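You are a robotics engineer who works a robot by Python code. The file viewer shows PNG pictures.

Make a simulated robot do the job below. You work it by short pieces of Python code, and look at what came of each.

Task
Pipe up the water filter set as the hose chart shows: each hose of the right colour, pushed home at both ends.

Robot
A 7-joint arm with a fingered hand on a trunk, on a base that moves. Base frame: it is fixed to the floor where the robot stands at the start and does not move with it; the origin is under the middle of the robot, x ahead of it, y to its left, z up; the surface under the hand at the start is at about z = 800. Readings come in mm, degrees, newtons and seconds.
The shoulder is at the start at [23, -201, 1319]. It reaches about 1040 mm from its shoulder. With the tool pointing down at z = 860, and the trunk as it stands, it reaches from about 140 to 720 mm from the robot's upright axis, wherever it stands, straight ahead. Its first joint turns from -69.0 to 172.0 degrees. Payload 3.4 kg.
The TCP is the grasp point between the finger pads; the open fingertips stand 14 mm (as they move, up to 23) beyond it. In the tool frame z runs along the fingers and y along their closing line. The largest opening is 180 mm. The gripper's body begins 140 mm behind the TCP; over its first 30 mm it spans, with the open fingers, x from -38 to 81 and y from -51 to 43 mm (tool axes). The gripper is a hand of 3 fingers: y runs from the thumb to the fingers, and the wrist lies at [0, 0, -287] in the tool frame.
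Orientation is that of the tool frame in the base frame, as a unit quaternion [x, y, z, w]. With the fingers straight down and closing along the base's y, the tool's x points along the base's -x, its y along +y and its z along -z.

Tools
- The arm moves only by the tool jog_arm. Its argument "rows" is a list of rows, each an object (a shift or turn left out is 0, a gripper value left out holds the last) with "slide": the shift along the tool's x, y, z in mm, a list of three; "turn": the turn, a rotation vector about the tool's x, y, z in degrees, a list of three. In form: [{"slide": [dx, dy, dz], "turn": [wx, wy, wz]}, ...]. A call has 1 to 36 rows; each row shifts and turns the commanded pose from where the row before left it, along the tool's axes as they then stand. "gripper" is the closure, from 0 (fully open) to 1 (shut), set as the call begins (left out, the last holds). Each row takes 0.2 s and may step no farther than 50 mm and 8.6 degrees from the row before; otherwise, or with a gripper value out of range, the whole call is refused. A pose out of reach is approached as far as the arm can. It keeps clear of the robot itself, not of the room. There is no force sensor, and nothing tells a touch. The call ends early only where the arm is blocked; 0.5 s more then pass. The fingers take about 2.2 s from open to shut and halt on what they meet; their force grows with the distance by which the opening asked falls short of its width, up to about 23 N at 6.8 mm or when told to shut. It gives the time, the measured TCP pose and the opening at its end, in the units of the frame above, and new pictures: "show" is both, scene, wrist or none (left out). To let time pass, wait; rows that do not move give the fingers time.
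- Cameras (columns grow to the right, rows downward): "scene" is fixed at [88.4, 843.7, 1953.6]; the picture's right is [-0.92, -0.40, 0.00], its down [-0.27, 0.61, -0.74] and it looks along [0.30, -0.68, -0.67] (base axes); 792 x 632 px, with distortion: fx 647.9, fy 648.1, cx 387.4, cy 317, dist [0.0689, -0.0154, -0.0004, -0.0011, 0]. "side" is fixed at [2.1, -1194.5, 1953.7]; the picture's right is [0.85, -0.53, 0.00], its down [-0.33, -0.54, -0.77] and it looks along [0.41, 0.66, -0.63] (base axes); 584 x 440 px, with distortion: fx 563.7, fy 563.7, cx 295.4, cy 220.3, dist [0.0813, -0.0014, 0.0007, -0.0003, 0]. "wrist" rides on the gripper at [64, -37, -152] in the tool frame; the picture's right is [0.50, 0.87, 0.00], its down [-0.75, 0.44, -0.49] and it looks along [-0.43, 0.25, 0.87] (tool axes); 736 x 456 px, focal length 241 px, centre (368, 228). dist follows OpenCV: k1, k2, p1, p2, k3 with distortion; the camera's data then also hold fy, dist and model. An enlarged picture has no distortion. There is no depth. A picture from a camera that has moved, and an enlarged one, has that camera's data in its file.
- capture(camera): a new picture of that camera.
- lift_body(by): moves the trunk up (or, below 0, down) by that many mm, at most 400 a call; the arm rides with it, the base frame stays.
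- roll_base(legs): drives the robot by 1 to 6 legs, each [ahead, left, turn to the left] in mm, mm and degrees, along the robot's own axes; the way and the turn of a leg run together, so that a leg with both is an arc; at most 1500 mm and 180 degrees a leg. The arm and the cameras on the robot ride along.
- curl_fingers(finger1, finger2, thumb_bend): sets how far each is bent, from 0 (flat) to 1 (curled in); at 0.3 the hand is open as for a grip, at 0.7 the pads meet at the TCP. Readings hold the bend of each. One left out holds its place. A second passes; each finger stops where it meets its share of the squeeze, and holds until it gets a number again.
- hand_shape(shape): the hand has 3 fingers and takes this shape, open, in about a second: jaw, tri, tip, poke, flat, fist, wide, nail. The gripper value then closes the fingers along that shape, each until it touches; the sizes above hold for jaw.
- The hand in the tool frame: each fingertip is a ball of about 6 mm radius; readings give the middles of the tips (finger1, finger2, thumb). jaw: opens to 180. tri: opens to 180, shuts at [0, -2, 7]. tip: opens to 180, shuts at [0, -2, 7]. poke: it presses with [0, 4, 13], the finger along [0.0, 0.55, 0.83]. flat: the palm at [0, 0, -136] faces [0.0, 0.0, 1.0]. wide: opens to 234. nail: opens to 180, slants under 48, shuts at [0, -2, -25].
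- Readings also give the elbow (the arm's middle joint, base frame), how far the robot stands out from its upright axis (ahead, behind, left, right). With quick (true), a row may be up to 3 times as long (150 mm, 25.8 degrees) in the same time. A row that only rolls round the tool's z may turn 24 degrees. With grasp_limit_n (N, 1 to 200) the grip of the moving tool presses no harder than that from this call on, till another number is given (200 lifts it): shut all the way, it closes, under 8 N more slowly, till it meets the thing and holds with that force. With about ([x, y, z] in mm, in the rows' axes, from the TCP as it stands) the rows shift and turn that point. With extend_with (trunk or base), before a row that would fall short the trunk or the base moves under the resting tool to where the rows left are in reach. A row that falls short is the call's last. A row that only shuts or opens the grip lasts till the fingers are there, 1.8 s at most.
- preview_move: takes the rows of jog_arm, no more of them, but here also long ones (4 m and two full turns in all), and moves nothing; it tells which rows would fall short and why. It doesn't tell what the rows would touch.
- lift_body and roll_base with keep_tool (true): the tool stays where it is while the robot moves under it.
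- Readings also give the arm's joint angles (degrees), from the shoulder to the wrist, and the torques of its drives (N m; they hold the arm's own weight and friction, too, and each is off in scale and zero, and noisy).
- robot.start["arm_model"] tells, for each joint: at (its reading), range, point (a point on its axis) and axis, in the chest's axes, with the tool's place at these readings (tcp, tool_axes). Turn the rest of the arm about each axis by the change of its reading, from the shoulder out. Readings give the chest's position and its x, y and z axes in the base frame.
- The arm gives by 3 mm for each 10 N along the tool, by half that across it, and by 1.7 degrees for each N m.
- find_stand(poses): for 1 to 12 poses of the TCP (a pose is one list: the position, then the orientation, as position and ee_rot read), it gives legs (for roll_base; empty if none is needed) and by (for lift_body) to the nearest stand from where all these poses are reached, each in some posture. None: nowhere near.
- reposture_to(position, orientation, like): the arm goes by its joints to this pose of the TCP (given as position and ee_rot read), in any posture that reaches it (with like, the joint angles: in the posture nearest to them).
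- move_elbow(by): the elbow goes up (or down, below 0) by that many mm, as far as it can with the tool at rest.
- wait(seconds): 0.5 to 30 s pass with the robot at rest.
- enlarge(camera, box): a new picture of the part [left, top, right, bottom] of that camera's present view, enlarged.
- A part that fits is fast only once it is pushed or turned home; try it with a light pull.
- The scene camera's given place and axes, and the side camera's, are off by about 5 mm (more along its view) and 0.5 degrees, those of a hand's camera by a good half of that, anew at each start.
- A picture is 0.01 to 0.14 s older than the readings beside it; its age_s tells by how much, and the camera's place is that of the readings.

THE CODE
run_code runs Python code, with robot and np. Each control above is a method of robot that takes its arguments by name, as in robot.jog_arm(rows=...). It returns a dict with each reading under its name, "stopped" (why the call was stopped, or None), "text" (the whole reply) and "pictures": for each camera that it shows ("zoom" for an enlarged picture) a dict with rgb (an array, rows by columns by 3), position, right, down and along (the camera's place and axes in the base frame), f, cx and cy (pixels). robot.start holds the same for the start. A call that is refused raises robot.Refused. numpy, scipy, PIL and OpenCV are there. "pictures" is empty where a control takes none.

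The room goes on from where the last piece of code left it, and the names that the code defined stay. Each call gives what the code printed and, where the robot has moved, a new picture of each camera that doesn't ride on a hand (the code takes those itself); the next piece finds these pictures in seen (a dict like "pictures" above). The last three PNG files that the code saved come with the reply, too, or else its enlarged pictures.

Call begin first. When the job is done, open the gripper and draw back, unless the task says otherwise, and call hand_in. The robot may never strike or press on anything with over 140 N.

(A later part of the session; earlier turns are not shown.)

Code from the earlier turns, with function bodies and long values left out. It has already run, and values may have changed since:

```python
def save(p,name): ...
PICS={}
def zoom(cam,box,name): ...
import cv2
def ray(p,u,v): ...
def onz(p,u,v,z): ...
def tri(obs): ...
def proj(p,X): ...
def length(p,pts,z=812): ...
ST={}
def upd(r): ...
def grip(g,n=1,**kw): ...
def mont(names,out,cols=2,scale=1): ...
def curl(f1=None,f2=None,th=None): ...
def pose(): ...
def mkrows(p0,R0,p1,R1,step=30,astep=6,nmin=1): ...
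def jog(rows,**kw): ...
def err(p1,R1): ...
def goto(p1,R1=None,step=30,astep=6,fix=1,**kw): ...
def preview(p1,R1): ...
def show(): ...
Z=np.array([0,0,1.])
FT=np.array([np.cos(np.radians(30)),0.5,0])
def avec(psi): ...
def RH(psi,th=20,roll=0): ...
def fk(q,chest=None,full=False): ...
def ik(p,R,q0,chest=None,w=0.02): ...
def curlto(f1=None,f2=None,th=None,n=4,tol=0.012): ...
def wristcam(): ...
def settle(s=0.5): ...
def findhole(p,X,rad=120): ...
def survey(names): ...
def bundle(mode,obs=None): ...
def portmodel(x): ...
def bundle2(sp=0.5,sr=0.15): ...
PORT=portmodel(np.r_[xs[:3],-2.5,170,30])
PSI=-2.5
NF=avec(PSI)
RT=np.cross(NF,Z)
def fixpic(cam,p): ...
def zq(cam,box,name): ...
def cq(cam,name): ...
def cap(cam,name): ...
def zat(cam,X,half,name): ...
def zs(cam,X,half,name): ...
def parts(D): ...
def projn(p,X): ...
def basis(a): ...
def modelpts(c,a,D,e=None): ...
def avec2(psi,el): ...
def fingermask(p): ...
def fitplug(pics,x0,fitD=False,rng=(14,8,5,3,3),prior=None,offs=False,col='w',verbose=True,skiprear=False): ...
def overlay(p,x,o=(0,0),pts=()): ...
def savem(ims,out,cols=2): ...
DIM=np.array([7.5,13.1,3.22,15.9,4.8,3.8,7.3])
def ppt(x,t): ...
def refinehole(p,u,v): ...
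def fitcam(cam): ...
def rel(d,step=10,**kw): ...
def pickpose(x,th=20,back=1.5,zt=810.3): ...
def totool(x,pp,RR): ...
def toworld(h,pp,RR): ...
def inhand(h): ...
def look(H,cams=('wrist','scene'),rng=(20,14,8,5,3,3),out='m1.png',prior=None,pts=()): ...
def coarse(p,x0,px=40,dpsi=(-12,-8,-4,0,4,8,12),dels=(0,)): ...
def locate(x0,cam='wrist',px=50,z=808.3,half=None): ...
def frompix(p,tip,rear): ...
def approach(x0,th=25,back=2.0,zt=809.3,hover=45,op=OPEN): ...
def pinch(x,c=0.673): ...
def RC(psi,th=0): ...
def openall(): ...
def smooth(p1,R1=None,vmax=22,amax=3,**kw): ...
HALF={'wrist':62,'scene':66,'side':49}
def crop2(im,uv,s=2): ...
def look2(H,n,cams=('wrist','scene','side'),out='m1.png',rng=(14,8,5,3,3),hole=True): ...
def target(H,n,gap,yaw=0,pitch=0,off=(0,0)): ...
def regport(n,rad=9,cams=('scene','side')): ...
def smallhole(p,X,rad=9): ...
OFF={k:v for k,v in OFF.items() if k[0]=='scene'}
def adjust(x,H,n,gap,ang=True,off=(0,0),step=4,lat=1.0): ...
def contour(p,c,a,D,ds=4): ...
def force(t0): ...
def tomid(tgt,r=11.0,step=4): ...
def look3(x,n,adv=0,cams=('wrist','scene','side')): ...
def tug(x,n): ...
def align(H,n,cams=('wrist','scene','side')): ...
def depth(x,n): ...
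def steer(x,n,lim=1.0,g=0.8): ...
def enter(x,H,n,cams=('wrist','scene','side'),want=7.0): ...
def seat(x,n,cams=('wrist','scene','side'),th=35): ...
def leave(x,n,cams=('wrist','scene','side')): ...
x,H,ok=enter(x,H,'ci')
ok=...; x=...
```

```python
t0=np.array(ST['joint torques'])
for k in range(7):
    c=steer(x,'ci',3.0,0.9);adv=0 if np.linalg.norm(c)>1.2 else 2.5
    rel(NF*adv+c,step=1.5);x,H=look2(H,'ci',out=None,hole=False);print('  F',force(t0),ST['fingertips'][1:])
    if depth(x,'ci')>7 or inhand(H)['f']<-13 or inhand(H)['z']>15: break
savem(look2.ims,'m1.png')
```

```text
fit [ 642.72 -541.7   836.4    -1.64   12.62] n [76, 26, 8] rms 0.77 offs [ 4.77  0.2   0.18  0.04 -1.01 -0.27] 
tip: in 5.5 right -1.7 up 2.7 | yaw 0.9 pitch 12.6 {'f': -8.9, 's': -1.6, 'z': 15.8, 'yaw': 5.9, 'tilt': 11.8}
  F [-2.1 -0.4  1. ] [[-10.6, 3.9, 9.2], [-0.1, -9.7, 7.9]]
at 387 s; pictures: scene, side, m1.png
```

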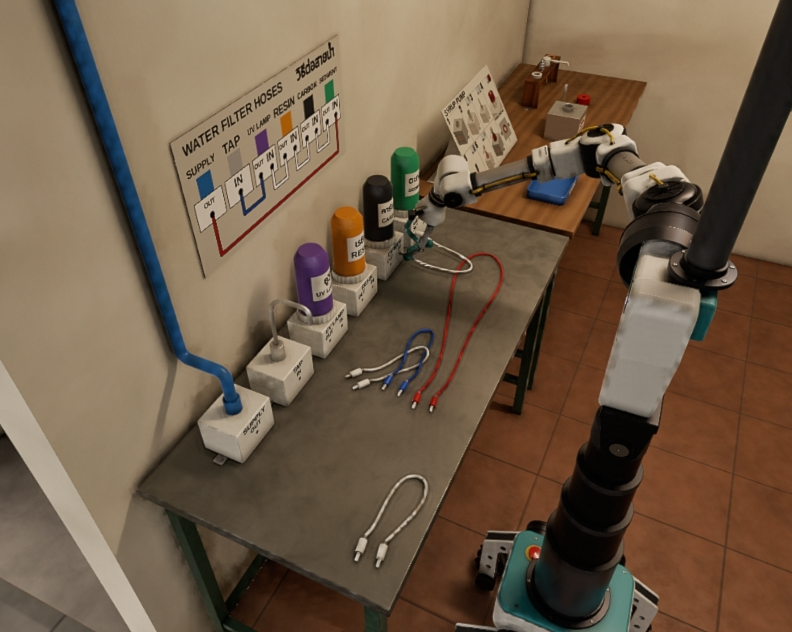

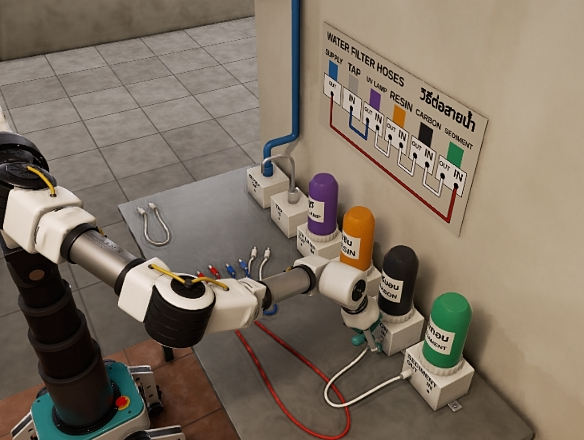

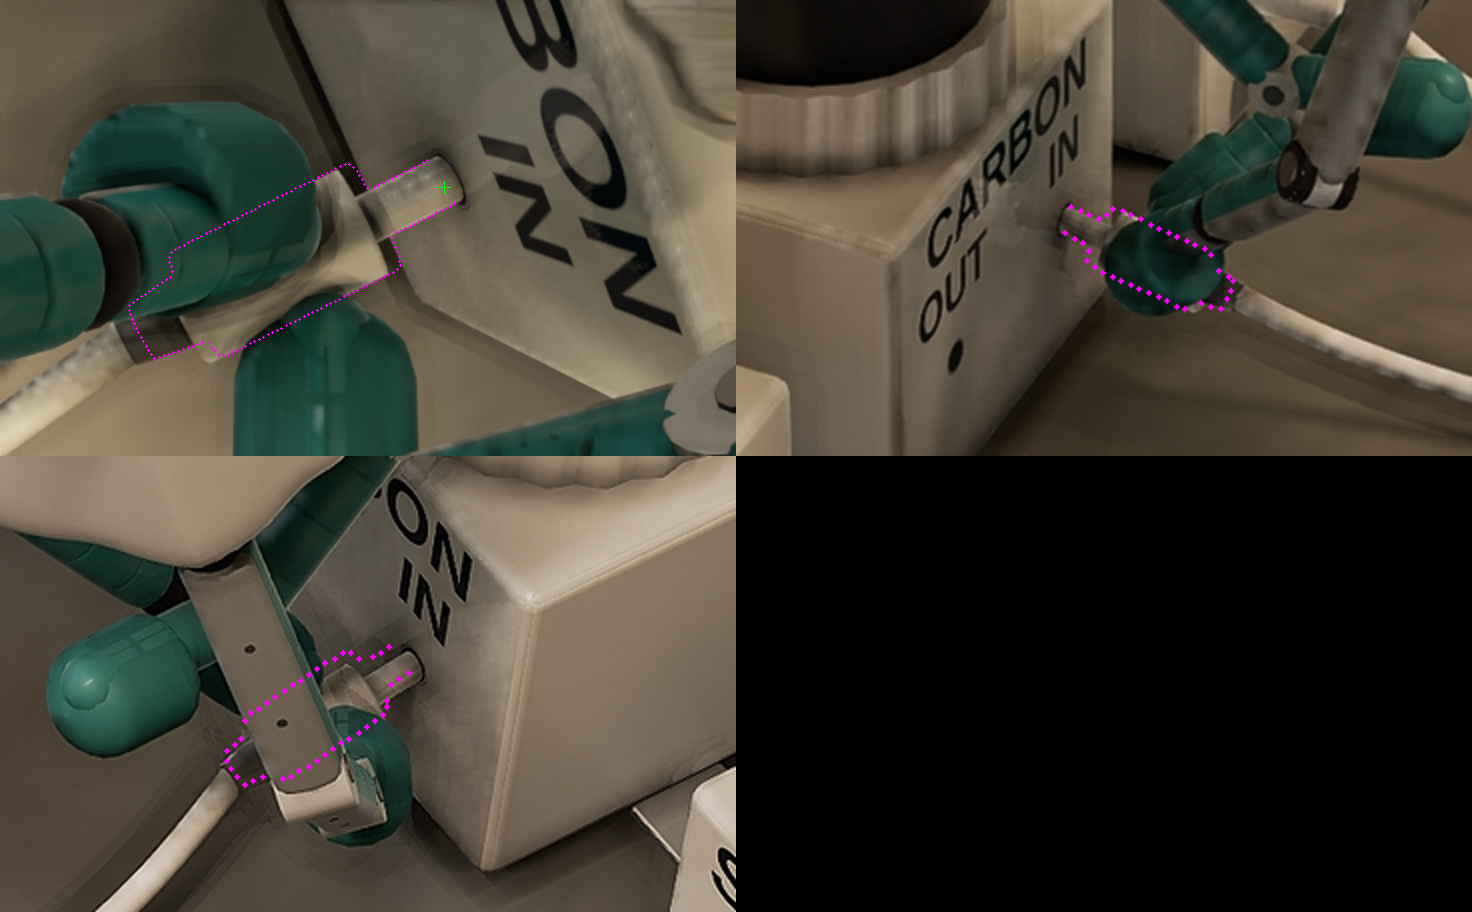

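```python
curl(None,0.62,0.62);settle()
x=np.r_[PORT['ci']-NF*25.5-Z*5,PSI,12];x,H=look3(x,'ci');savem(look2.ims,'m1.png')
```

```text
fit [ 640.3  -542.35  833.96   -0.58   16.56] n [24, 8, 13] rms 0.81 offs [ 1.47  0.91 -0.3   0.06 -0.77  0.12] 
tip: in 2.6 right -1.4 up 2.2 | yaw 1.9 pitch 16.6 {'f': -11.9, 's': -0.6, 'z': 17.1, 'yaw': 4.8, 'tilt': 7.9}
at 388 s; pictures: scene, side, m1.png
```

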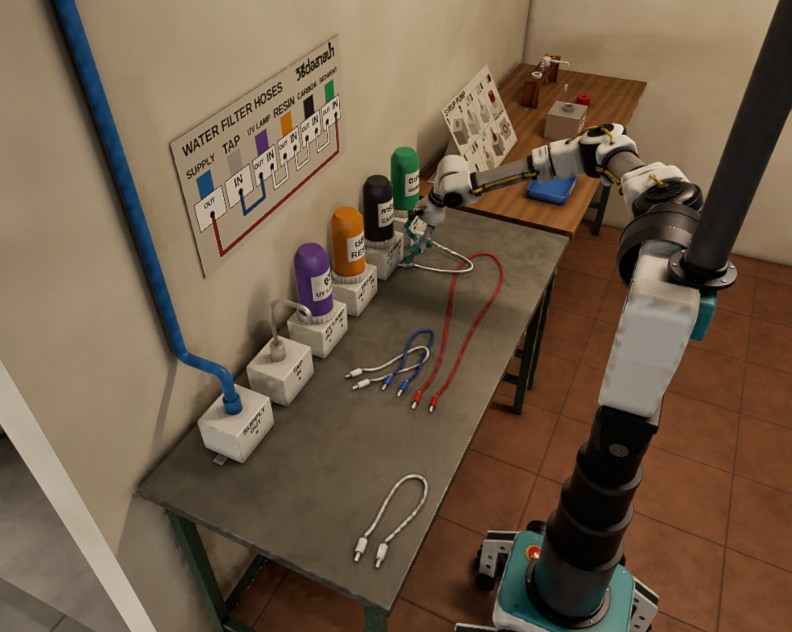

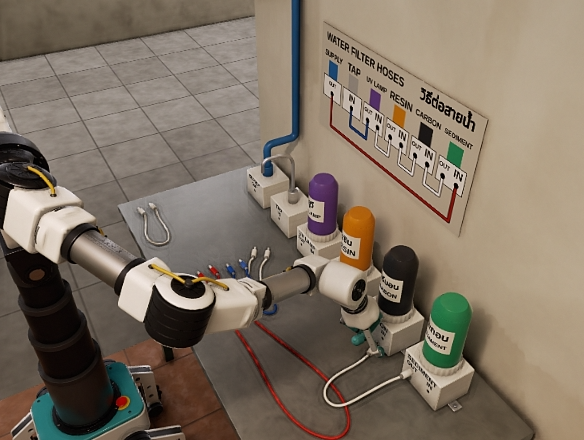

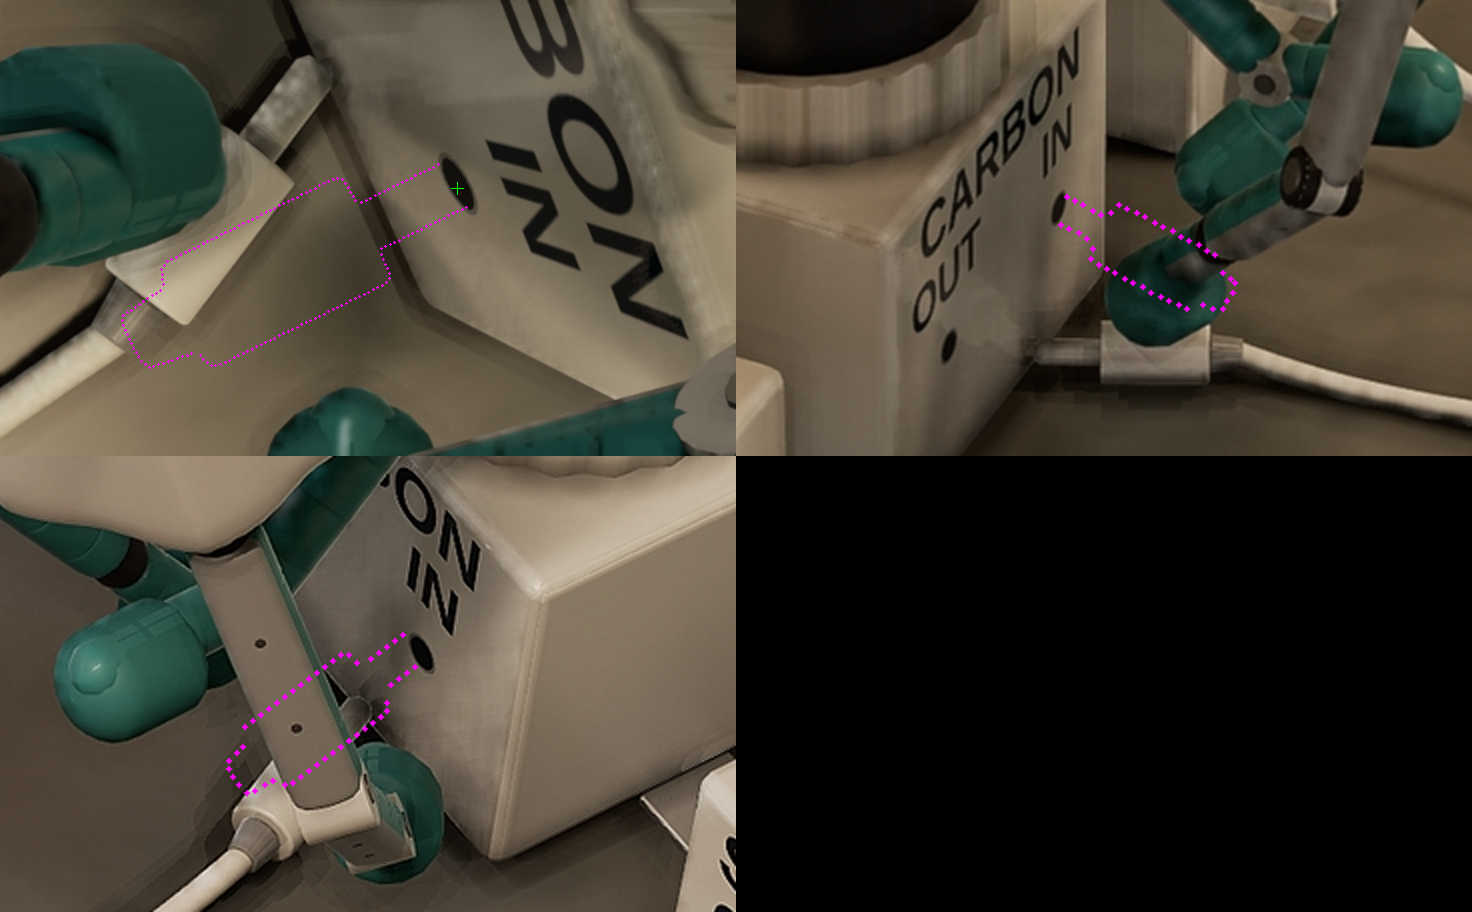

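```python
def forceW(t0):
    F=force(t0);return F[0]*NF+F[1]*RT+F[2]*Z
def offs(H):
    m=(np.array(ST['fingertips'][1])+np.array(ST['fingertips'][2]))/2;d=H[0]-m;a=H[1];dn=Z-a*a[2];dn/=np.linalg.norm(dn)
    return 'below %.1f ahead %.1f'%(d@dn,d@a)
def pinch(x,c=0.674):
    rel(approach.d+[0,0,2.5],step=5);curl(None,0.648,0.648);rel([0,0,-1.0]);t0=np.array(ST['joint torques'])
    curl(None,0.668,0.668)
    for k in range(5):
        rel([0,0,-1.5]);F=force(t0);print('  down',ST['position'],F)
        if F[2]<-4: break
    curl(None,c,c);r=ST;print('pinch',r['position'],r['bend'],r['fingertips'][1:])
    pp,RR=pose();xx=x.copy();xx[:3]+=avec(x[3])*1;H=totool(xx,pp,RR)
    return (-5.0*FT+8.3*Z,H[1])
rel(-NF*25+Z*20,step=10);settle()
p=zs('scene',PORT['ci']-NF*30-Z*30,66,'p2')
x=frompix(look2.pics[1],*[proj(look2.pics[1],(np.r_[PORT['ci']-NF*25.5-Z*5]+PORT['ci'])/2).astype(int)+(np.array(q)-[368,228])/2 for q in[(1038-736,351),(1243-736,352)]]);print(x)
x=approach(x,th=28,back=3.0,hover=35);savem([locate.im],'m2.png');show()
```

```text
[ 637.05 -539.29  808.3    20.22   -2.  ]
fit [ 638.19 -539.89  808.32   21.27   -1.09] n [150] rms 0.52 offs  
fit [ 639.09 -538.71  808.3    21.51   -0.74] n [180] rms 0.51 offs  
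to go [ -0.05   0.72 -13.31] yaw err [0.07 0.   0.25]
pos [639.3, -539.3, 832.9] q [62.7, 68.5, -85.3, 78.6, 91.0, -39.9, 45.2] base [-0.6, 3.3, 0.2] elbow [176.6, -546.5, 1237.5] bend [1.0, 0.62, 0.62]
at 393 s; pictures: scene, side, p2.png, m2.png
```

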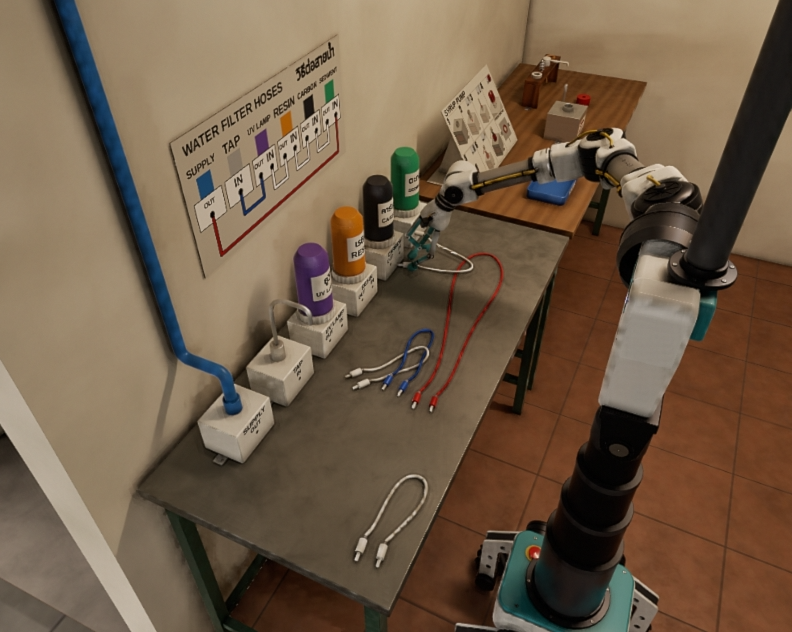

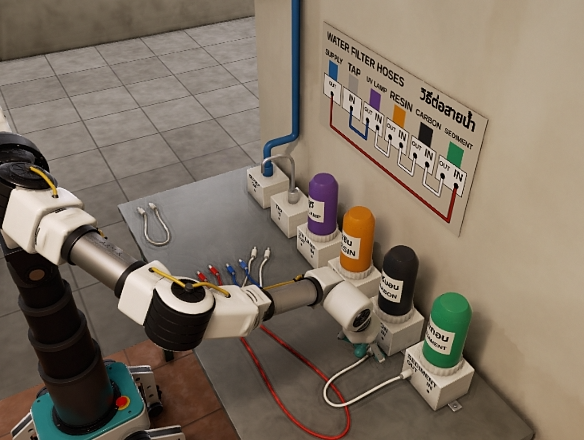

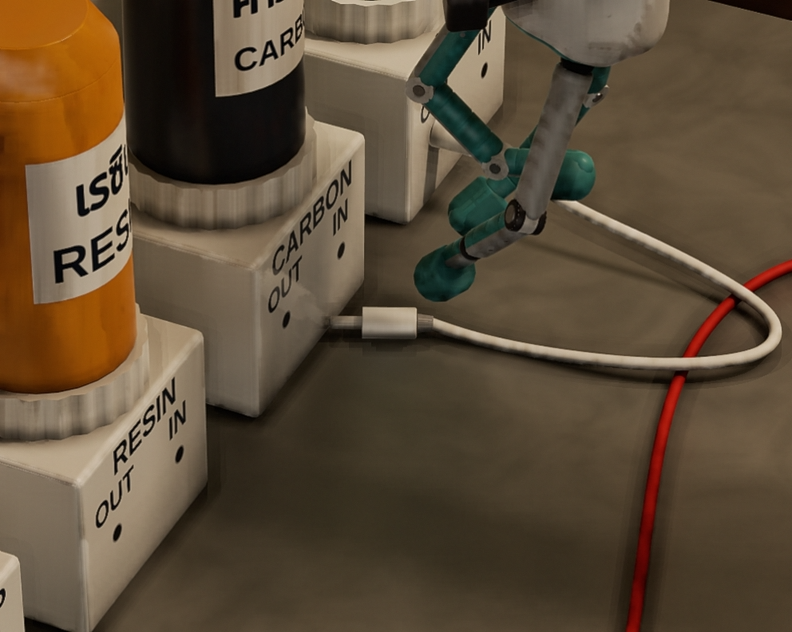

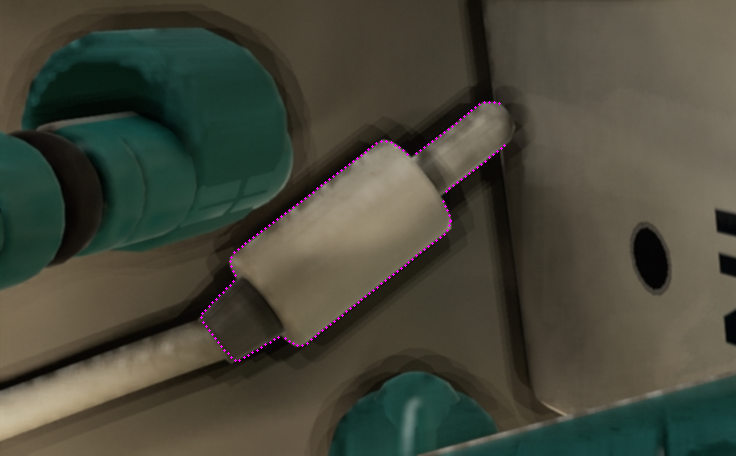

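```python
H=pinch(x);rel(Z*5,step=3);rel(-NF*14+Z*6,step=5);rel(Z*24,step=8);x,H=look2(H,'ci',out='m1.png',rng=(24,14,8,5,3,3));print(offs(H),ST['fingertips'][1:])
```

```text
down [639.2, -539.9, 820.6] [ 1.7  0.  -2. ]
  down [638.8, -540.8, 819.9] [ 1.9 -0.2 -2.7]
  down [639.2, -538.0, 818.6] [ 0.6 -0.2 -3.3]
  down [637.1, -538.3, 818.9] [ 1.1  0.6 -5.2]
pinch [638.3, -538.9, 817.9] [1.0, 0.67, 0.67] [[-11.3, 6.0, 6.9], [0.0, -13.6, 7.0]]
hole shift [0.77 0.57 0.09] fit [ 624.57 -537.12  841.41   26.9     3.2 ] n [140, 56, 58] rms 0.63 offs [-0.86 -3.13  0.09 -0.04  1.68  0.37] 
tip: in -15.9 right -19.3 up 3.0 | yaw 29.4 pitch 3.2 {'f': -4.5, 's': -0.9, 'z': 8.1, 'yaw': -6.1, 'tilt': 24.6}
below 0.1 ahead 1.8 [[-10.7, 8.7, 7.5], [0.4, -14.7, 7.0]]
at 404 s; pictures: scene, side, m1.png
```

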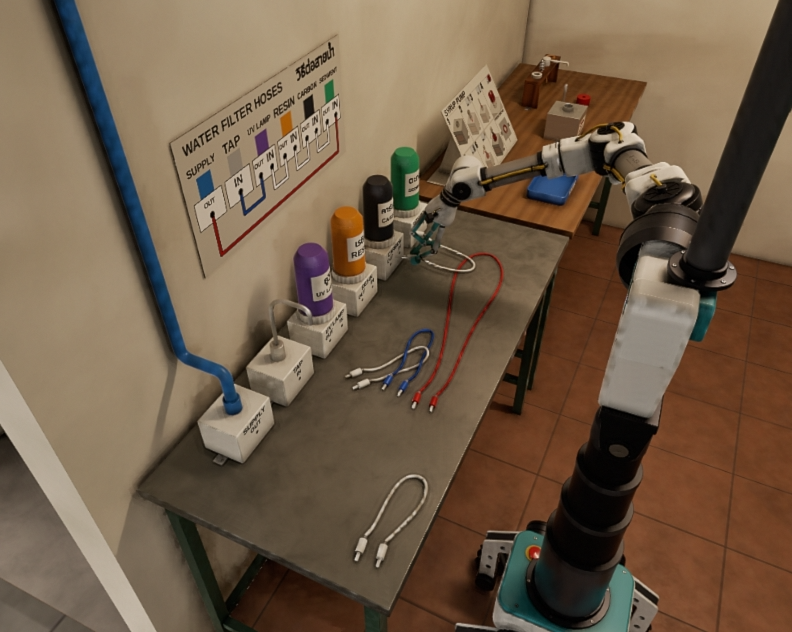

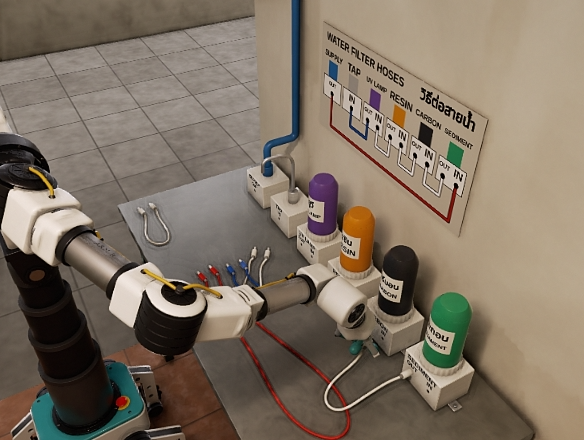

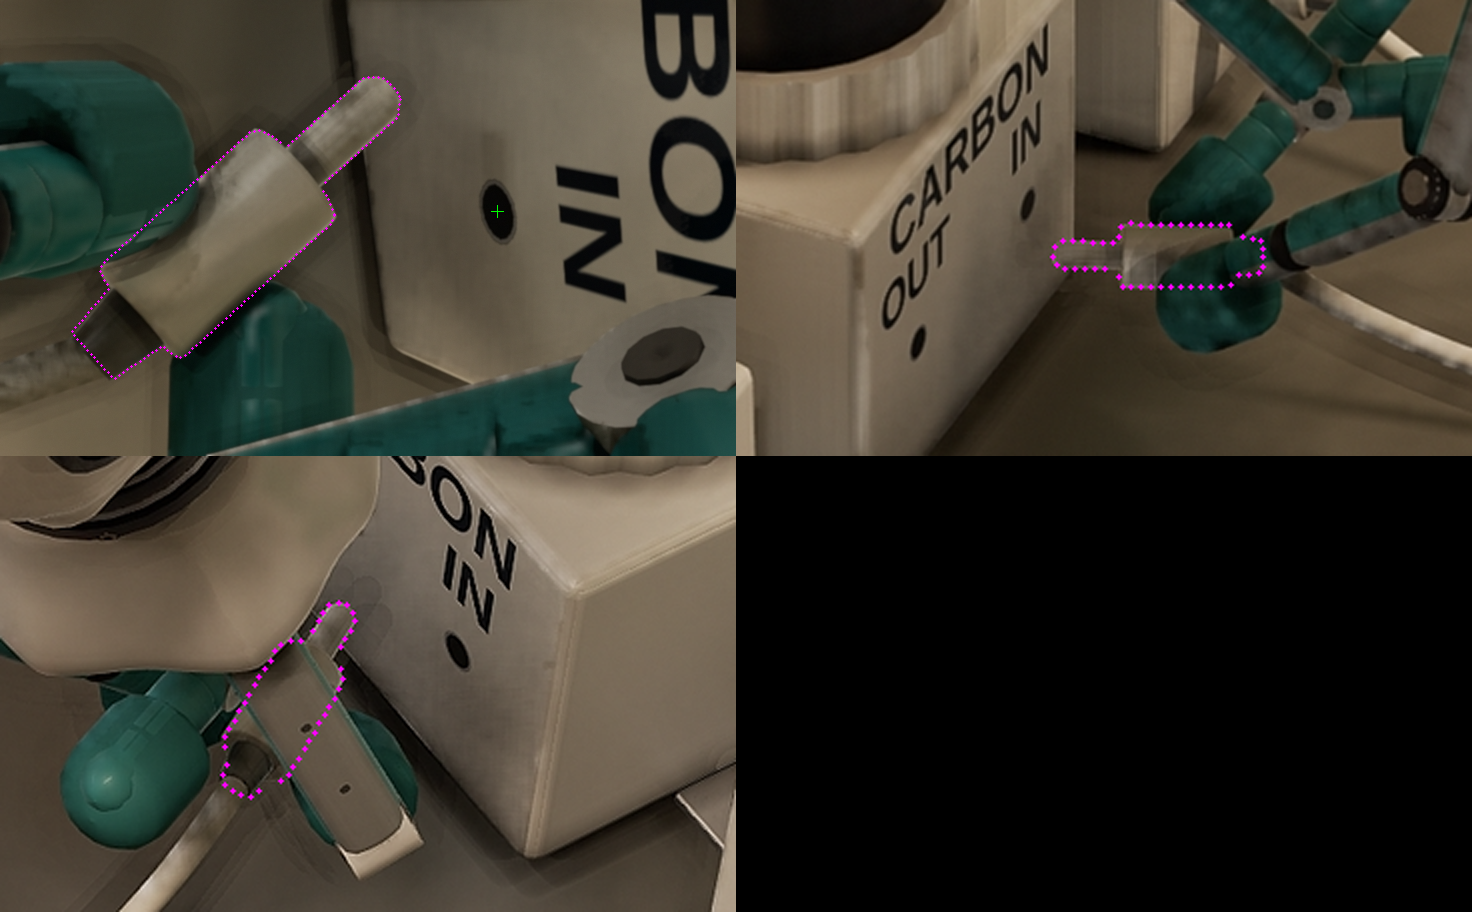

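```python
def ahead(H):
    m=(np.array(ST['fingertips'][1])+np.array(ST['fingertips'][2]))/2;return (H[0]-m)@H[1]
def enter(x,H,n,cams=('wrist','scene','side'),want=7.0,slip=-4.0,first=True):
    if first:
        enter.t0=np.array(ST['joint torques'])
        adjust(x,H,n,-3,ang=False,step=2);x,H=look2(H,n,cams=cams,out=None,hole=False);print('  F',force(enter.t0),offs(H))
        if depth(x,n)<1.0 or abs(x[4])>7 or abs(x[3]-PSI)>7: print('NOT ENTERED');savem(look2.ims,'m1.png');return x,H,False
    for k in range(8):
        c=steer(x,n,2.0);rel(NF*(2.5 if np.linalg.norm(c)<1.4 else 0.5)+c,step=1.5);x,H=look2(H,n,cams=cams,out=None,hole=False);F=force(enter.t0);print('  F',F,offs(H),ST['fingertips'][1:])
        if depth(x,n)>want or abs(x[4])>8 or abs(x[3]-PSI)>8 or ahead(H)<slip: break
    savem(look2.ims,'m1.png');return x,H,depth(x,n)>want-1.0
x,H=align(H,'ci');print(offs(H))
x,H,ok=enter(x,H,'ci',slip=-2);print(ok)
```

```text
hole shift [ 0.59  0.94 -0.4 ] fit [ 622.55 -541.01  840.41    0.81    1.24] n [138, 49, 63] rms 0.51 offs [-0.7   0.4  -0.12  0.18  0.51  0.22] 
tip: in -14.0 right -2.7 up 1.0 | yaw 3.3 pitch 1.2 {'f': -4.1, 's': -1.7, 'z': 8.5, 'yaw': -9.6, 'tilt': 23.7}
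hole shift [ 0.14  0.2  -0.09] fit [ 630.88 -542.91  840.17   -2.71    0.16] n [140, 47, 62] rms 0.52 offs [-0.4  -0.38 -0.02 -0.14  0.07  0.16] 
tip: in -5.6 right 0.6 up 0.3 | yaw -0.2 pitch 0.2 {'f': -4.2, 's': -1.7, 'z': 8.3, 'yaw': -9.7, 'tilt': 23.3}
below 1.3 ahead 2.6
fit [ 638.58 -541.79  839.8    -2.73    0.46] n [129, 44, 52] rms 0.58 offs [-0.75 -1.62  0.23  0.06  0.72  0.66] 
tip: in 2.1 right -0.9 up 0.0 | yaw -0.2 pitch 0.5 {'f': -4.3, 's': -1.5, 'z': 8.4, 'yaw': -9.6, 'tilt': 23.0}
  F [0.4 0.  0. ] below 1.4 ahead 2.6
fit [ 640.2  -542.56  840.05   -2.16    1.7 ] n [114, 39, 48] rms 0.57 offs [-0.8  -1.08  0.07  0.17  1.26  1.28] 
tip: in 3.7 right -0.5 up 0.9 | yaw 0.3 pitch 1.7 {'f': -4.6, 's': -1.7, 'z': 8.2, 'yaw': -10.1, 'tilt': 21.7}
  F [ 1.1 -0.1  0.7] below 1.4 ahead 2.2 [[-9.7, 7.3, 5.8], [0.1, -14.7, 6.4]]
fit [ 641.25 -542.84  838.86   -0.35    5.74] n [119, 41, 29] rms 0.6 offs [-4.38 -3.12  0.18 -0.17  1.44  1.55] 
tip: in 4.6 right -1.1 up 1.8 | yaw 2.1 pitch 5.7 {'f': -4.9, 's': -1.3, 'z': 8.4, 'yaw': -11.7, 'tilt': 17.5}
  F [3.  0.6 0.4] below 1.8 ahead 1.8 [[-9.7, 7.3, 5.8], [0.1, -14.7, 6.4]]
fit [ 645.93 -543.17  838.74   -1.83    4.31] n [76, 27, 24] rms 0.85 offs [-2.95 -1.35  0.26 -0.29  0.54  0.11] 
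tip: in 9.4 right -0.3 up 0.9 | yaw 0.7 pitch 4.3 {'f': -4.6, 's': -1.9, 'z': 9.7, 'yaw': -10.3, 'tilt': 18.9}
  F [ 3.4 -0.2  1.1] below 2.1 ahead 2.6 [[-9.6, 6.1, 7.3], [0.1, -14.7, 6.4]]
True
at 413 s; pictures: scene, side, m1.png
```

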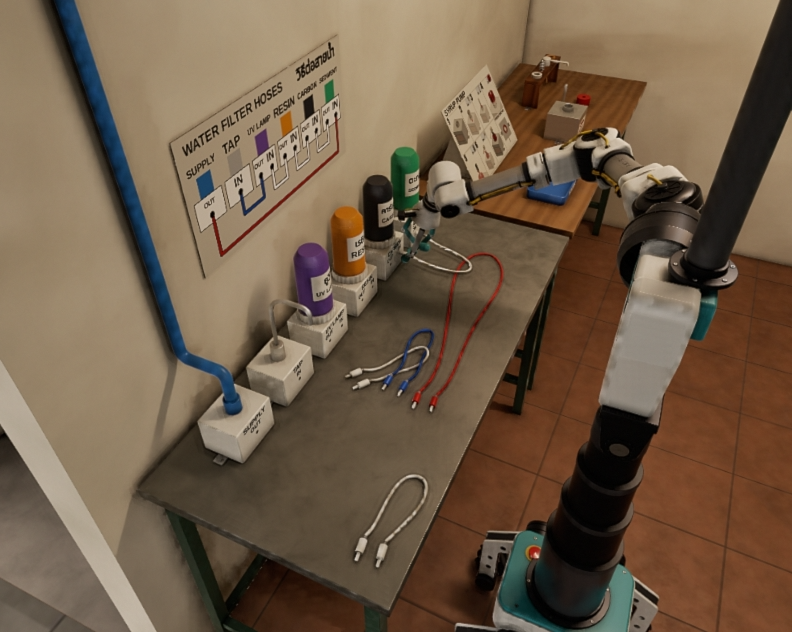

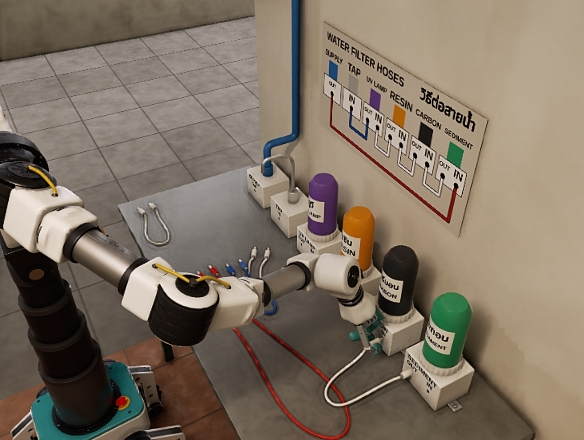

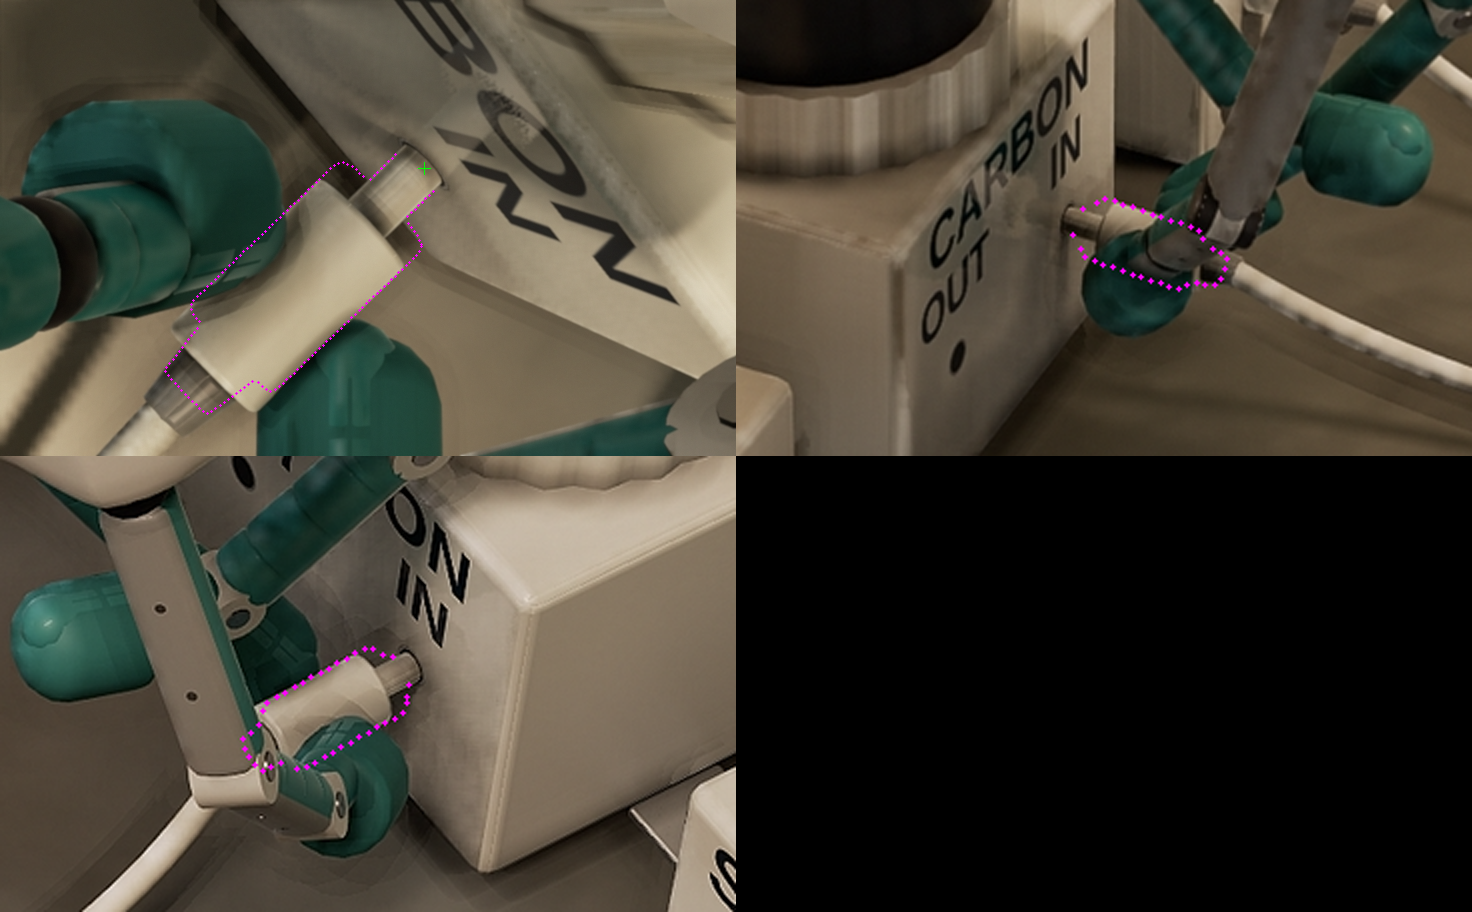

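```python
def edgescore(pics,x,grads):
    tot=0
    for p,(gx,gy,fm) in zip(pics,grads):
        ppm=p['f']/np.linalg.norm(x[:3]-p['position']);C=contour(p,x[:3],avec2(x[3],x[4]),DIM,max(1.5,ppm*0.4))
        a=proj(p,x[:3]+avec2(x[3],x[4]))-proj(p,x[:3]);a/=np.linalg.norm(a);C=C[np.abs(C[:,6:8]@a)>0.5]
        if len(C)==0: continue
        Q=np.clip(C[:,4:6].round().astype(int),0,[fm.shape[1]-1,fm.shape[0]-1]);g=gx[Q[:,1],Q[:,0]]*C[:,6,None]+gy[Q[:,1],Q[:,0]]*C[:,7,None]
        gt=gx[Q[:,1],Q[:,0]]*C[:,7,None]-gy[Q[:,1],Q[:,0]]*C[:,6,None]
        v=np.clip(np.linalg.norm(g,axis=1)-np.linalg.norm(gt,axis=1),0,10)*~fm[Q[:,1],Q[:,0]];tot+=v.mean()*(2 if p['cam']=='wrist' else 1)
    return tot
def gradsof(pics):
    out=[]
    for p in pics:
        im=cv2.GaussianBlur(p['rgb'].astype(np.float32),(0,0),2.0 if p['cam']=='wrist' else 1.0);out.append((cv2.Sobel(im,cv2.CV_32F,1,0)/8,cv2.Sobel(im,cv2.CV_32F,0,1)/8,fingermask(p)))
    return out
def look2(H,n,cams=('wrist','scene','side'),out='m1.png',rng=(14,8,5,3,3),hole=True):
    pp,RR=pose();x0=toworld(H,pp,RR);cen=(x0[:3]+PORT[n])/2;pics=[]
    for c in cams:
        p=dict(zat(c,cen,HALF[c],'l_'+c))
        if c=='wrist':
            b=findhole(p,PORT[n],40) if hole else None;look2.hole=b is not None
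            if b is not None:
                d=b[1]-proj(p,PORT[n]);dep=(PORT[n]-p['position'])@p['along'];sh=-(d[0]*p['right']+d[1]*p['down'])*dep/p['f']
                p['position']=p['position']+sh;p['tp']=p['tp']+sh
        elif (c,n) in OFF: p['cx']+=OFF[c,n][0]*p['f'];p['cy']+=OFF[c,n][1]*p['f']
        pics.append(p)
    tp,tR=pics[0]['tp'],pics[0]['tR'];x0=toworld(H,tp,tR);gr=gradsof(pics)
    x=fitplug(pics[:1],x0,rng=rng[:3],skiprear=True,verbose=False,prior=lambda y:np.r_[((y[:3]-x0[:3])@pics[0]['along'])/0.15,(y[4]-x0[4])/1.5])
    ts=np.arange(-7,7.1,0.5);a=avec2(x[3],x[4]);sc=np.array([edgescore(pics,np.r_[x[:3]+a*t,x[3:]],gr) for t in ts]);tb=ts[sc.argmax()];x[:3]+=a*tb
    x=fitplug(pics,x,rng=(9,6,4,3),skiprear=True,offs=len(cams)>1,verbose=False)
    ims=[]
    for i,p in enumerate(pics):
        im=overlay(p,x,fitplug.o[2*i:2*i+2],[PORT[n]] if i==0 else [])
        ims.append(im if i==0 else crop2(im,proj(p,cen)))
    if out: savem(ims,out)
    look2.ims=ims;look2.pics=pics;H=totool(x,tp,tR);t=ppt(x,29)-PORT[n];h=inhand(H)
    print('in %.1f right %.1f up %.1f | yaw %.1f pitch %.1f | hand f%.1f s%.1f z%.1f y%.0f t%.0f | ax%.1f sc%.0f%s'%(t@NF,t@RT,t[2],x[3]-PSI,x[4],h['f'],h['s'],h['z'],h['yaw'],h['tilt'],tb,sc.max(),' hole' if look2.hole else ''));return x,H
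x,H=look2(H,'ci',hole=False);print(offs(H))
```

```text
in 5.5 right -0.4 up 0.8 | yaw 0.9 pitch 3.5 | hand f-7.9 s-1.3 z7.9 y-11 t20 | ax-4.0 sc18
below 1.5 ahead -1.2
at 413 s; pictures: m1.png
```

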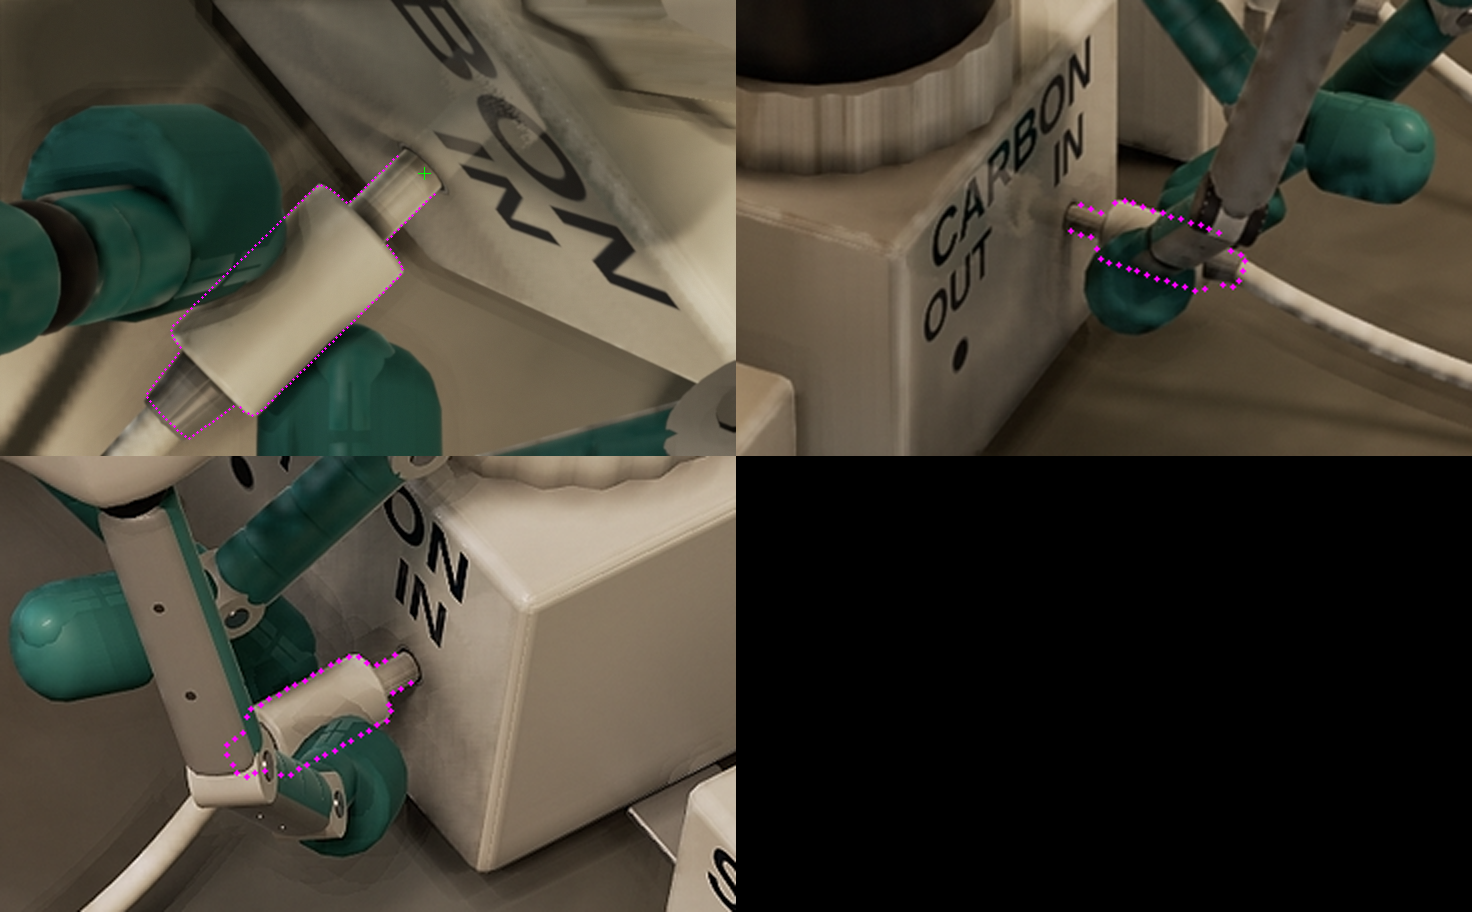

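```python
def seat(x,n,cams=('wrist','scene','side'),th=35):
    curl(None,0.63,0.63);settle();x,H=look3(x,n,cams=cams)
    if depth(x,n)<4 or abs(x[4])>10 or ppt(x,29)[2]<837: print('LOOSE');savem(look2.ims,'m1.png');return x,False
    savem(look2.ims,'m2.png');seat.x=x
    R=RH(PSI,th);tgt=ppt(x,-21);goto(tgt-R@(-5.5*FT+7*Z),R,step=5,astep=3,fix=0);settle();tomid(tgt)
    curl(None,0.69,0.69);t0=np.array(ST['joint torques']);x,H=look3(x,n,cams=cams);tot=0
    for k in range(16):
        c=steer(x,n,1.5,0.8);rel(NF*(3 if np.linalg.norm(c)<1.1 else 1.5)+c,step=1.5);x,H=look3(x,n,1.0,cams=cams);F=force(t0);print('  F',F,offs(H),ST['fingertips'][1:])
        if depth(x,n)>15.2 or F[0]>28 or ahead(H)<10 or abs(x[4])>9: break
    if depth(x,n)>15.2 and F[0]<17: rel(NF*2,step=1);print('  last F',force(t0))
    savem(look2.ims,'m1.png');rel(-NF*10,step=3);curl(None,0.63,0.63);x,H=look3(x,n,cams=cams);return x,depth(x,n)>15.2
x,ok=seat(x,'ci');print(ok)
```

```text
in 5.2 right -0.1 up 0.4 | yaw 0.1 pitch 3.0 | hand f-9.2 s-1.2 z8.1 y-10 t20 | ax-0.5 sc20
in 4.7 right -0.5 up 0.7 | yaw 1.8 pitch 2.2 | hand f12.9 s-0.2 z17.7 y-2 t33 | ax0.0 sc15
in 5.8 right -0.2 up 0.3 | yaw 1.3 pitch 2.4 | hand f11.8 s-0.4 z17.6 y-2 t32 | ax0.0 sc15
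  F [ 4.3  0.1 -0.6] below -0.2 ahead 19.4 [[-8.0, 4.5, 7.7], [0.1, -9.2, 6.9]]
in 9.2 right 0.0 up 0.6 | yaw 0.4 pitch 2.2 | hand f11.6 s-0.3 z17.9 y-1 t33 | ax0.0 sc17
  F [ 4.   0.1 -0.8] below 0.2 ahead 19.3 [[-8.0, 4.5, 7.7], [0.1, -9.2, 6.9]]
in 9.7 right -0.4 up 1.3 | yaw 0.0 pitch 2.7 | hand f10.4 s-0.4 z17.5 y-0 t32 | ax0.0 sc15
  F [ 8.1  0.7 -1.6] below -0.1 ahead 19.1 [[-9.0, 4.2, 7.9], [-0.9, -10.5, 7.0]]
in 9.7 right -0.3 up 0.7 | yaw 0.0 pitch 3.1 | hand f8.6 s-0.1 z16.9 y-0 t32 | ax0.0 sc13
  F [ 8.8  0.8 -2.2] below -0.2 ahead 16.0 [[-9.0, 6.0, 8.9], [-0.5, -10.0, 8.4]]
in 10.8 right -0.6 up 0.9 | yaw 1.3 pitch 2.4 | hand f8.6 s0.0 z15.9 y-2 t32 | ax-0.5 sc14
  F [13.5  0.8 -2. ] below 0.1 ahead 15.1 [[-7.8, 6.0, 7.3], [0.4, -9.4, 8.2]]
in 11.6 right -0.2 up 0.7 | yaw -0.6 pitch 1.9 | hand f7.0 s-1.4 z15.4 y1 t32 | ax0.0 sc15
  F [13.8  0.7 -2.1] below -0.8 ahead 15.7 [[-11.1, 4.0, 7.5], [-0.3, -10.8, 7.7]]
in 16.2 right -0.9 up 0.8 | yaw 1.6 pitch 1.0 | hand f8.9 s0.8 z15.7 y-2 t33 | ax4.0 sc12
  F [14.6  2.7 -1.6] below -0.9 ahead 15.4 [[-9.4, 6.9, 8.0], [-0.1, -8.2, 7.9]]
  last F [13.2 -1.4 -3. ]
in 16.1 right -0.9 up 0.5 | yaw 0.6 pitch -0.4 | hand f8.0 s0.4 z16.4 y-1 t36 | ax0.0 sc16
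True
at 428 s; pictures: scene, side, m2.png, m1.png
```

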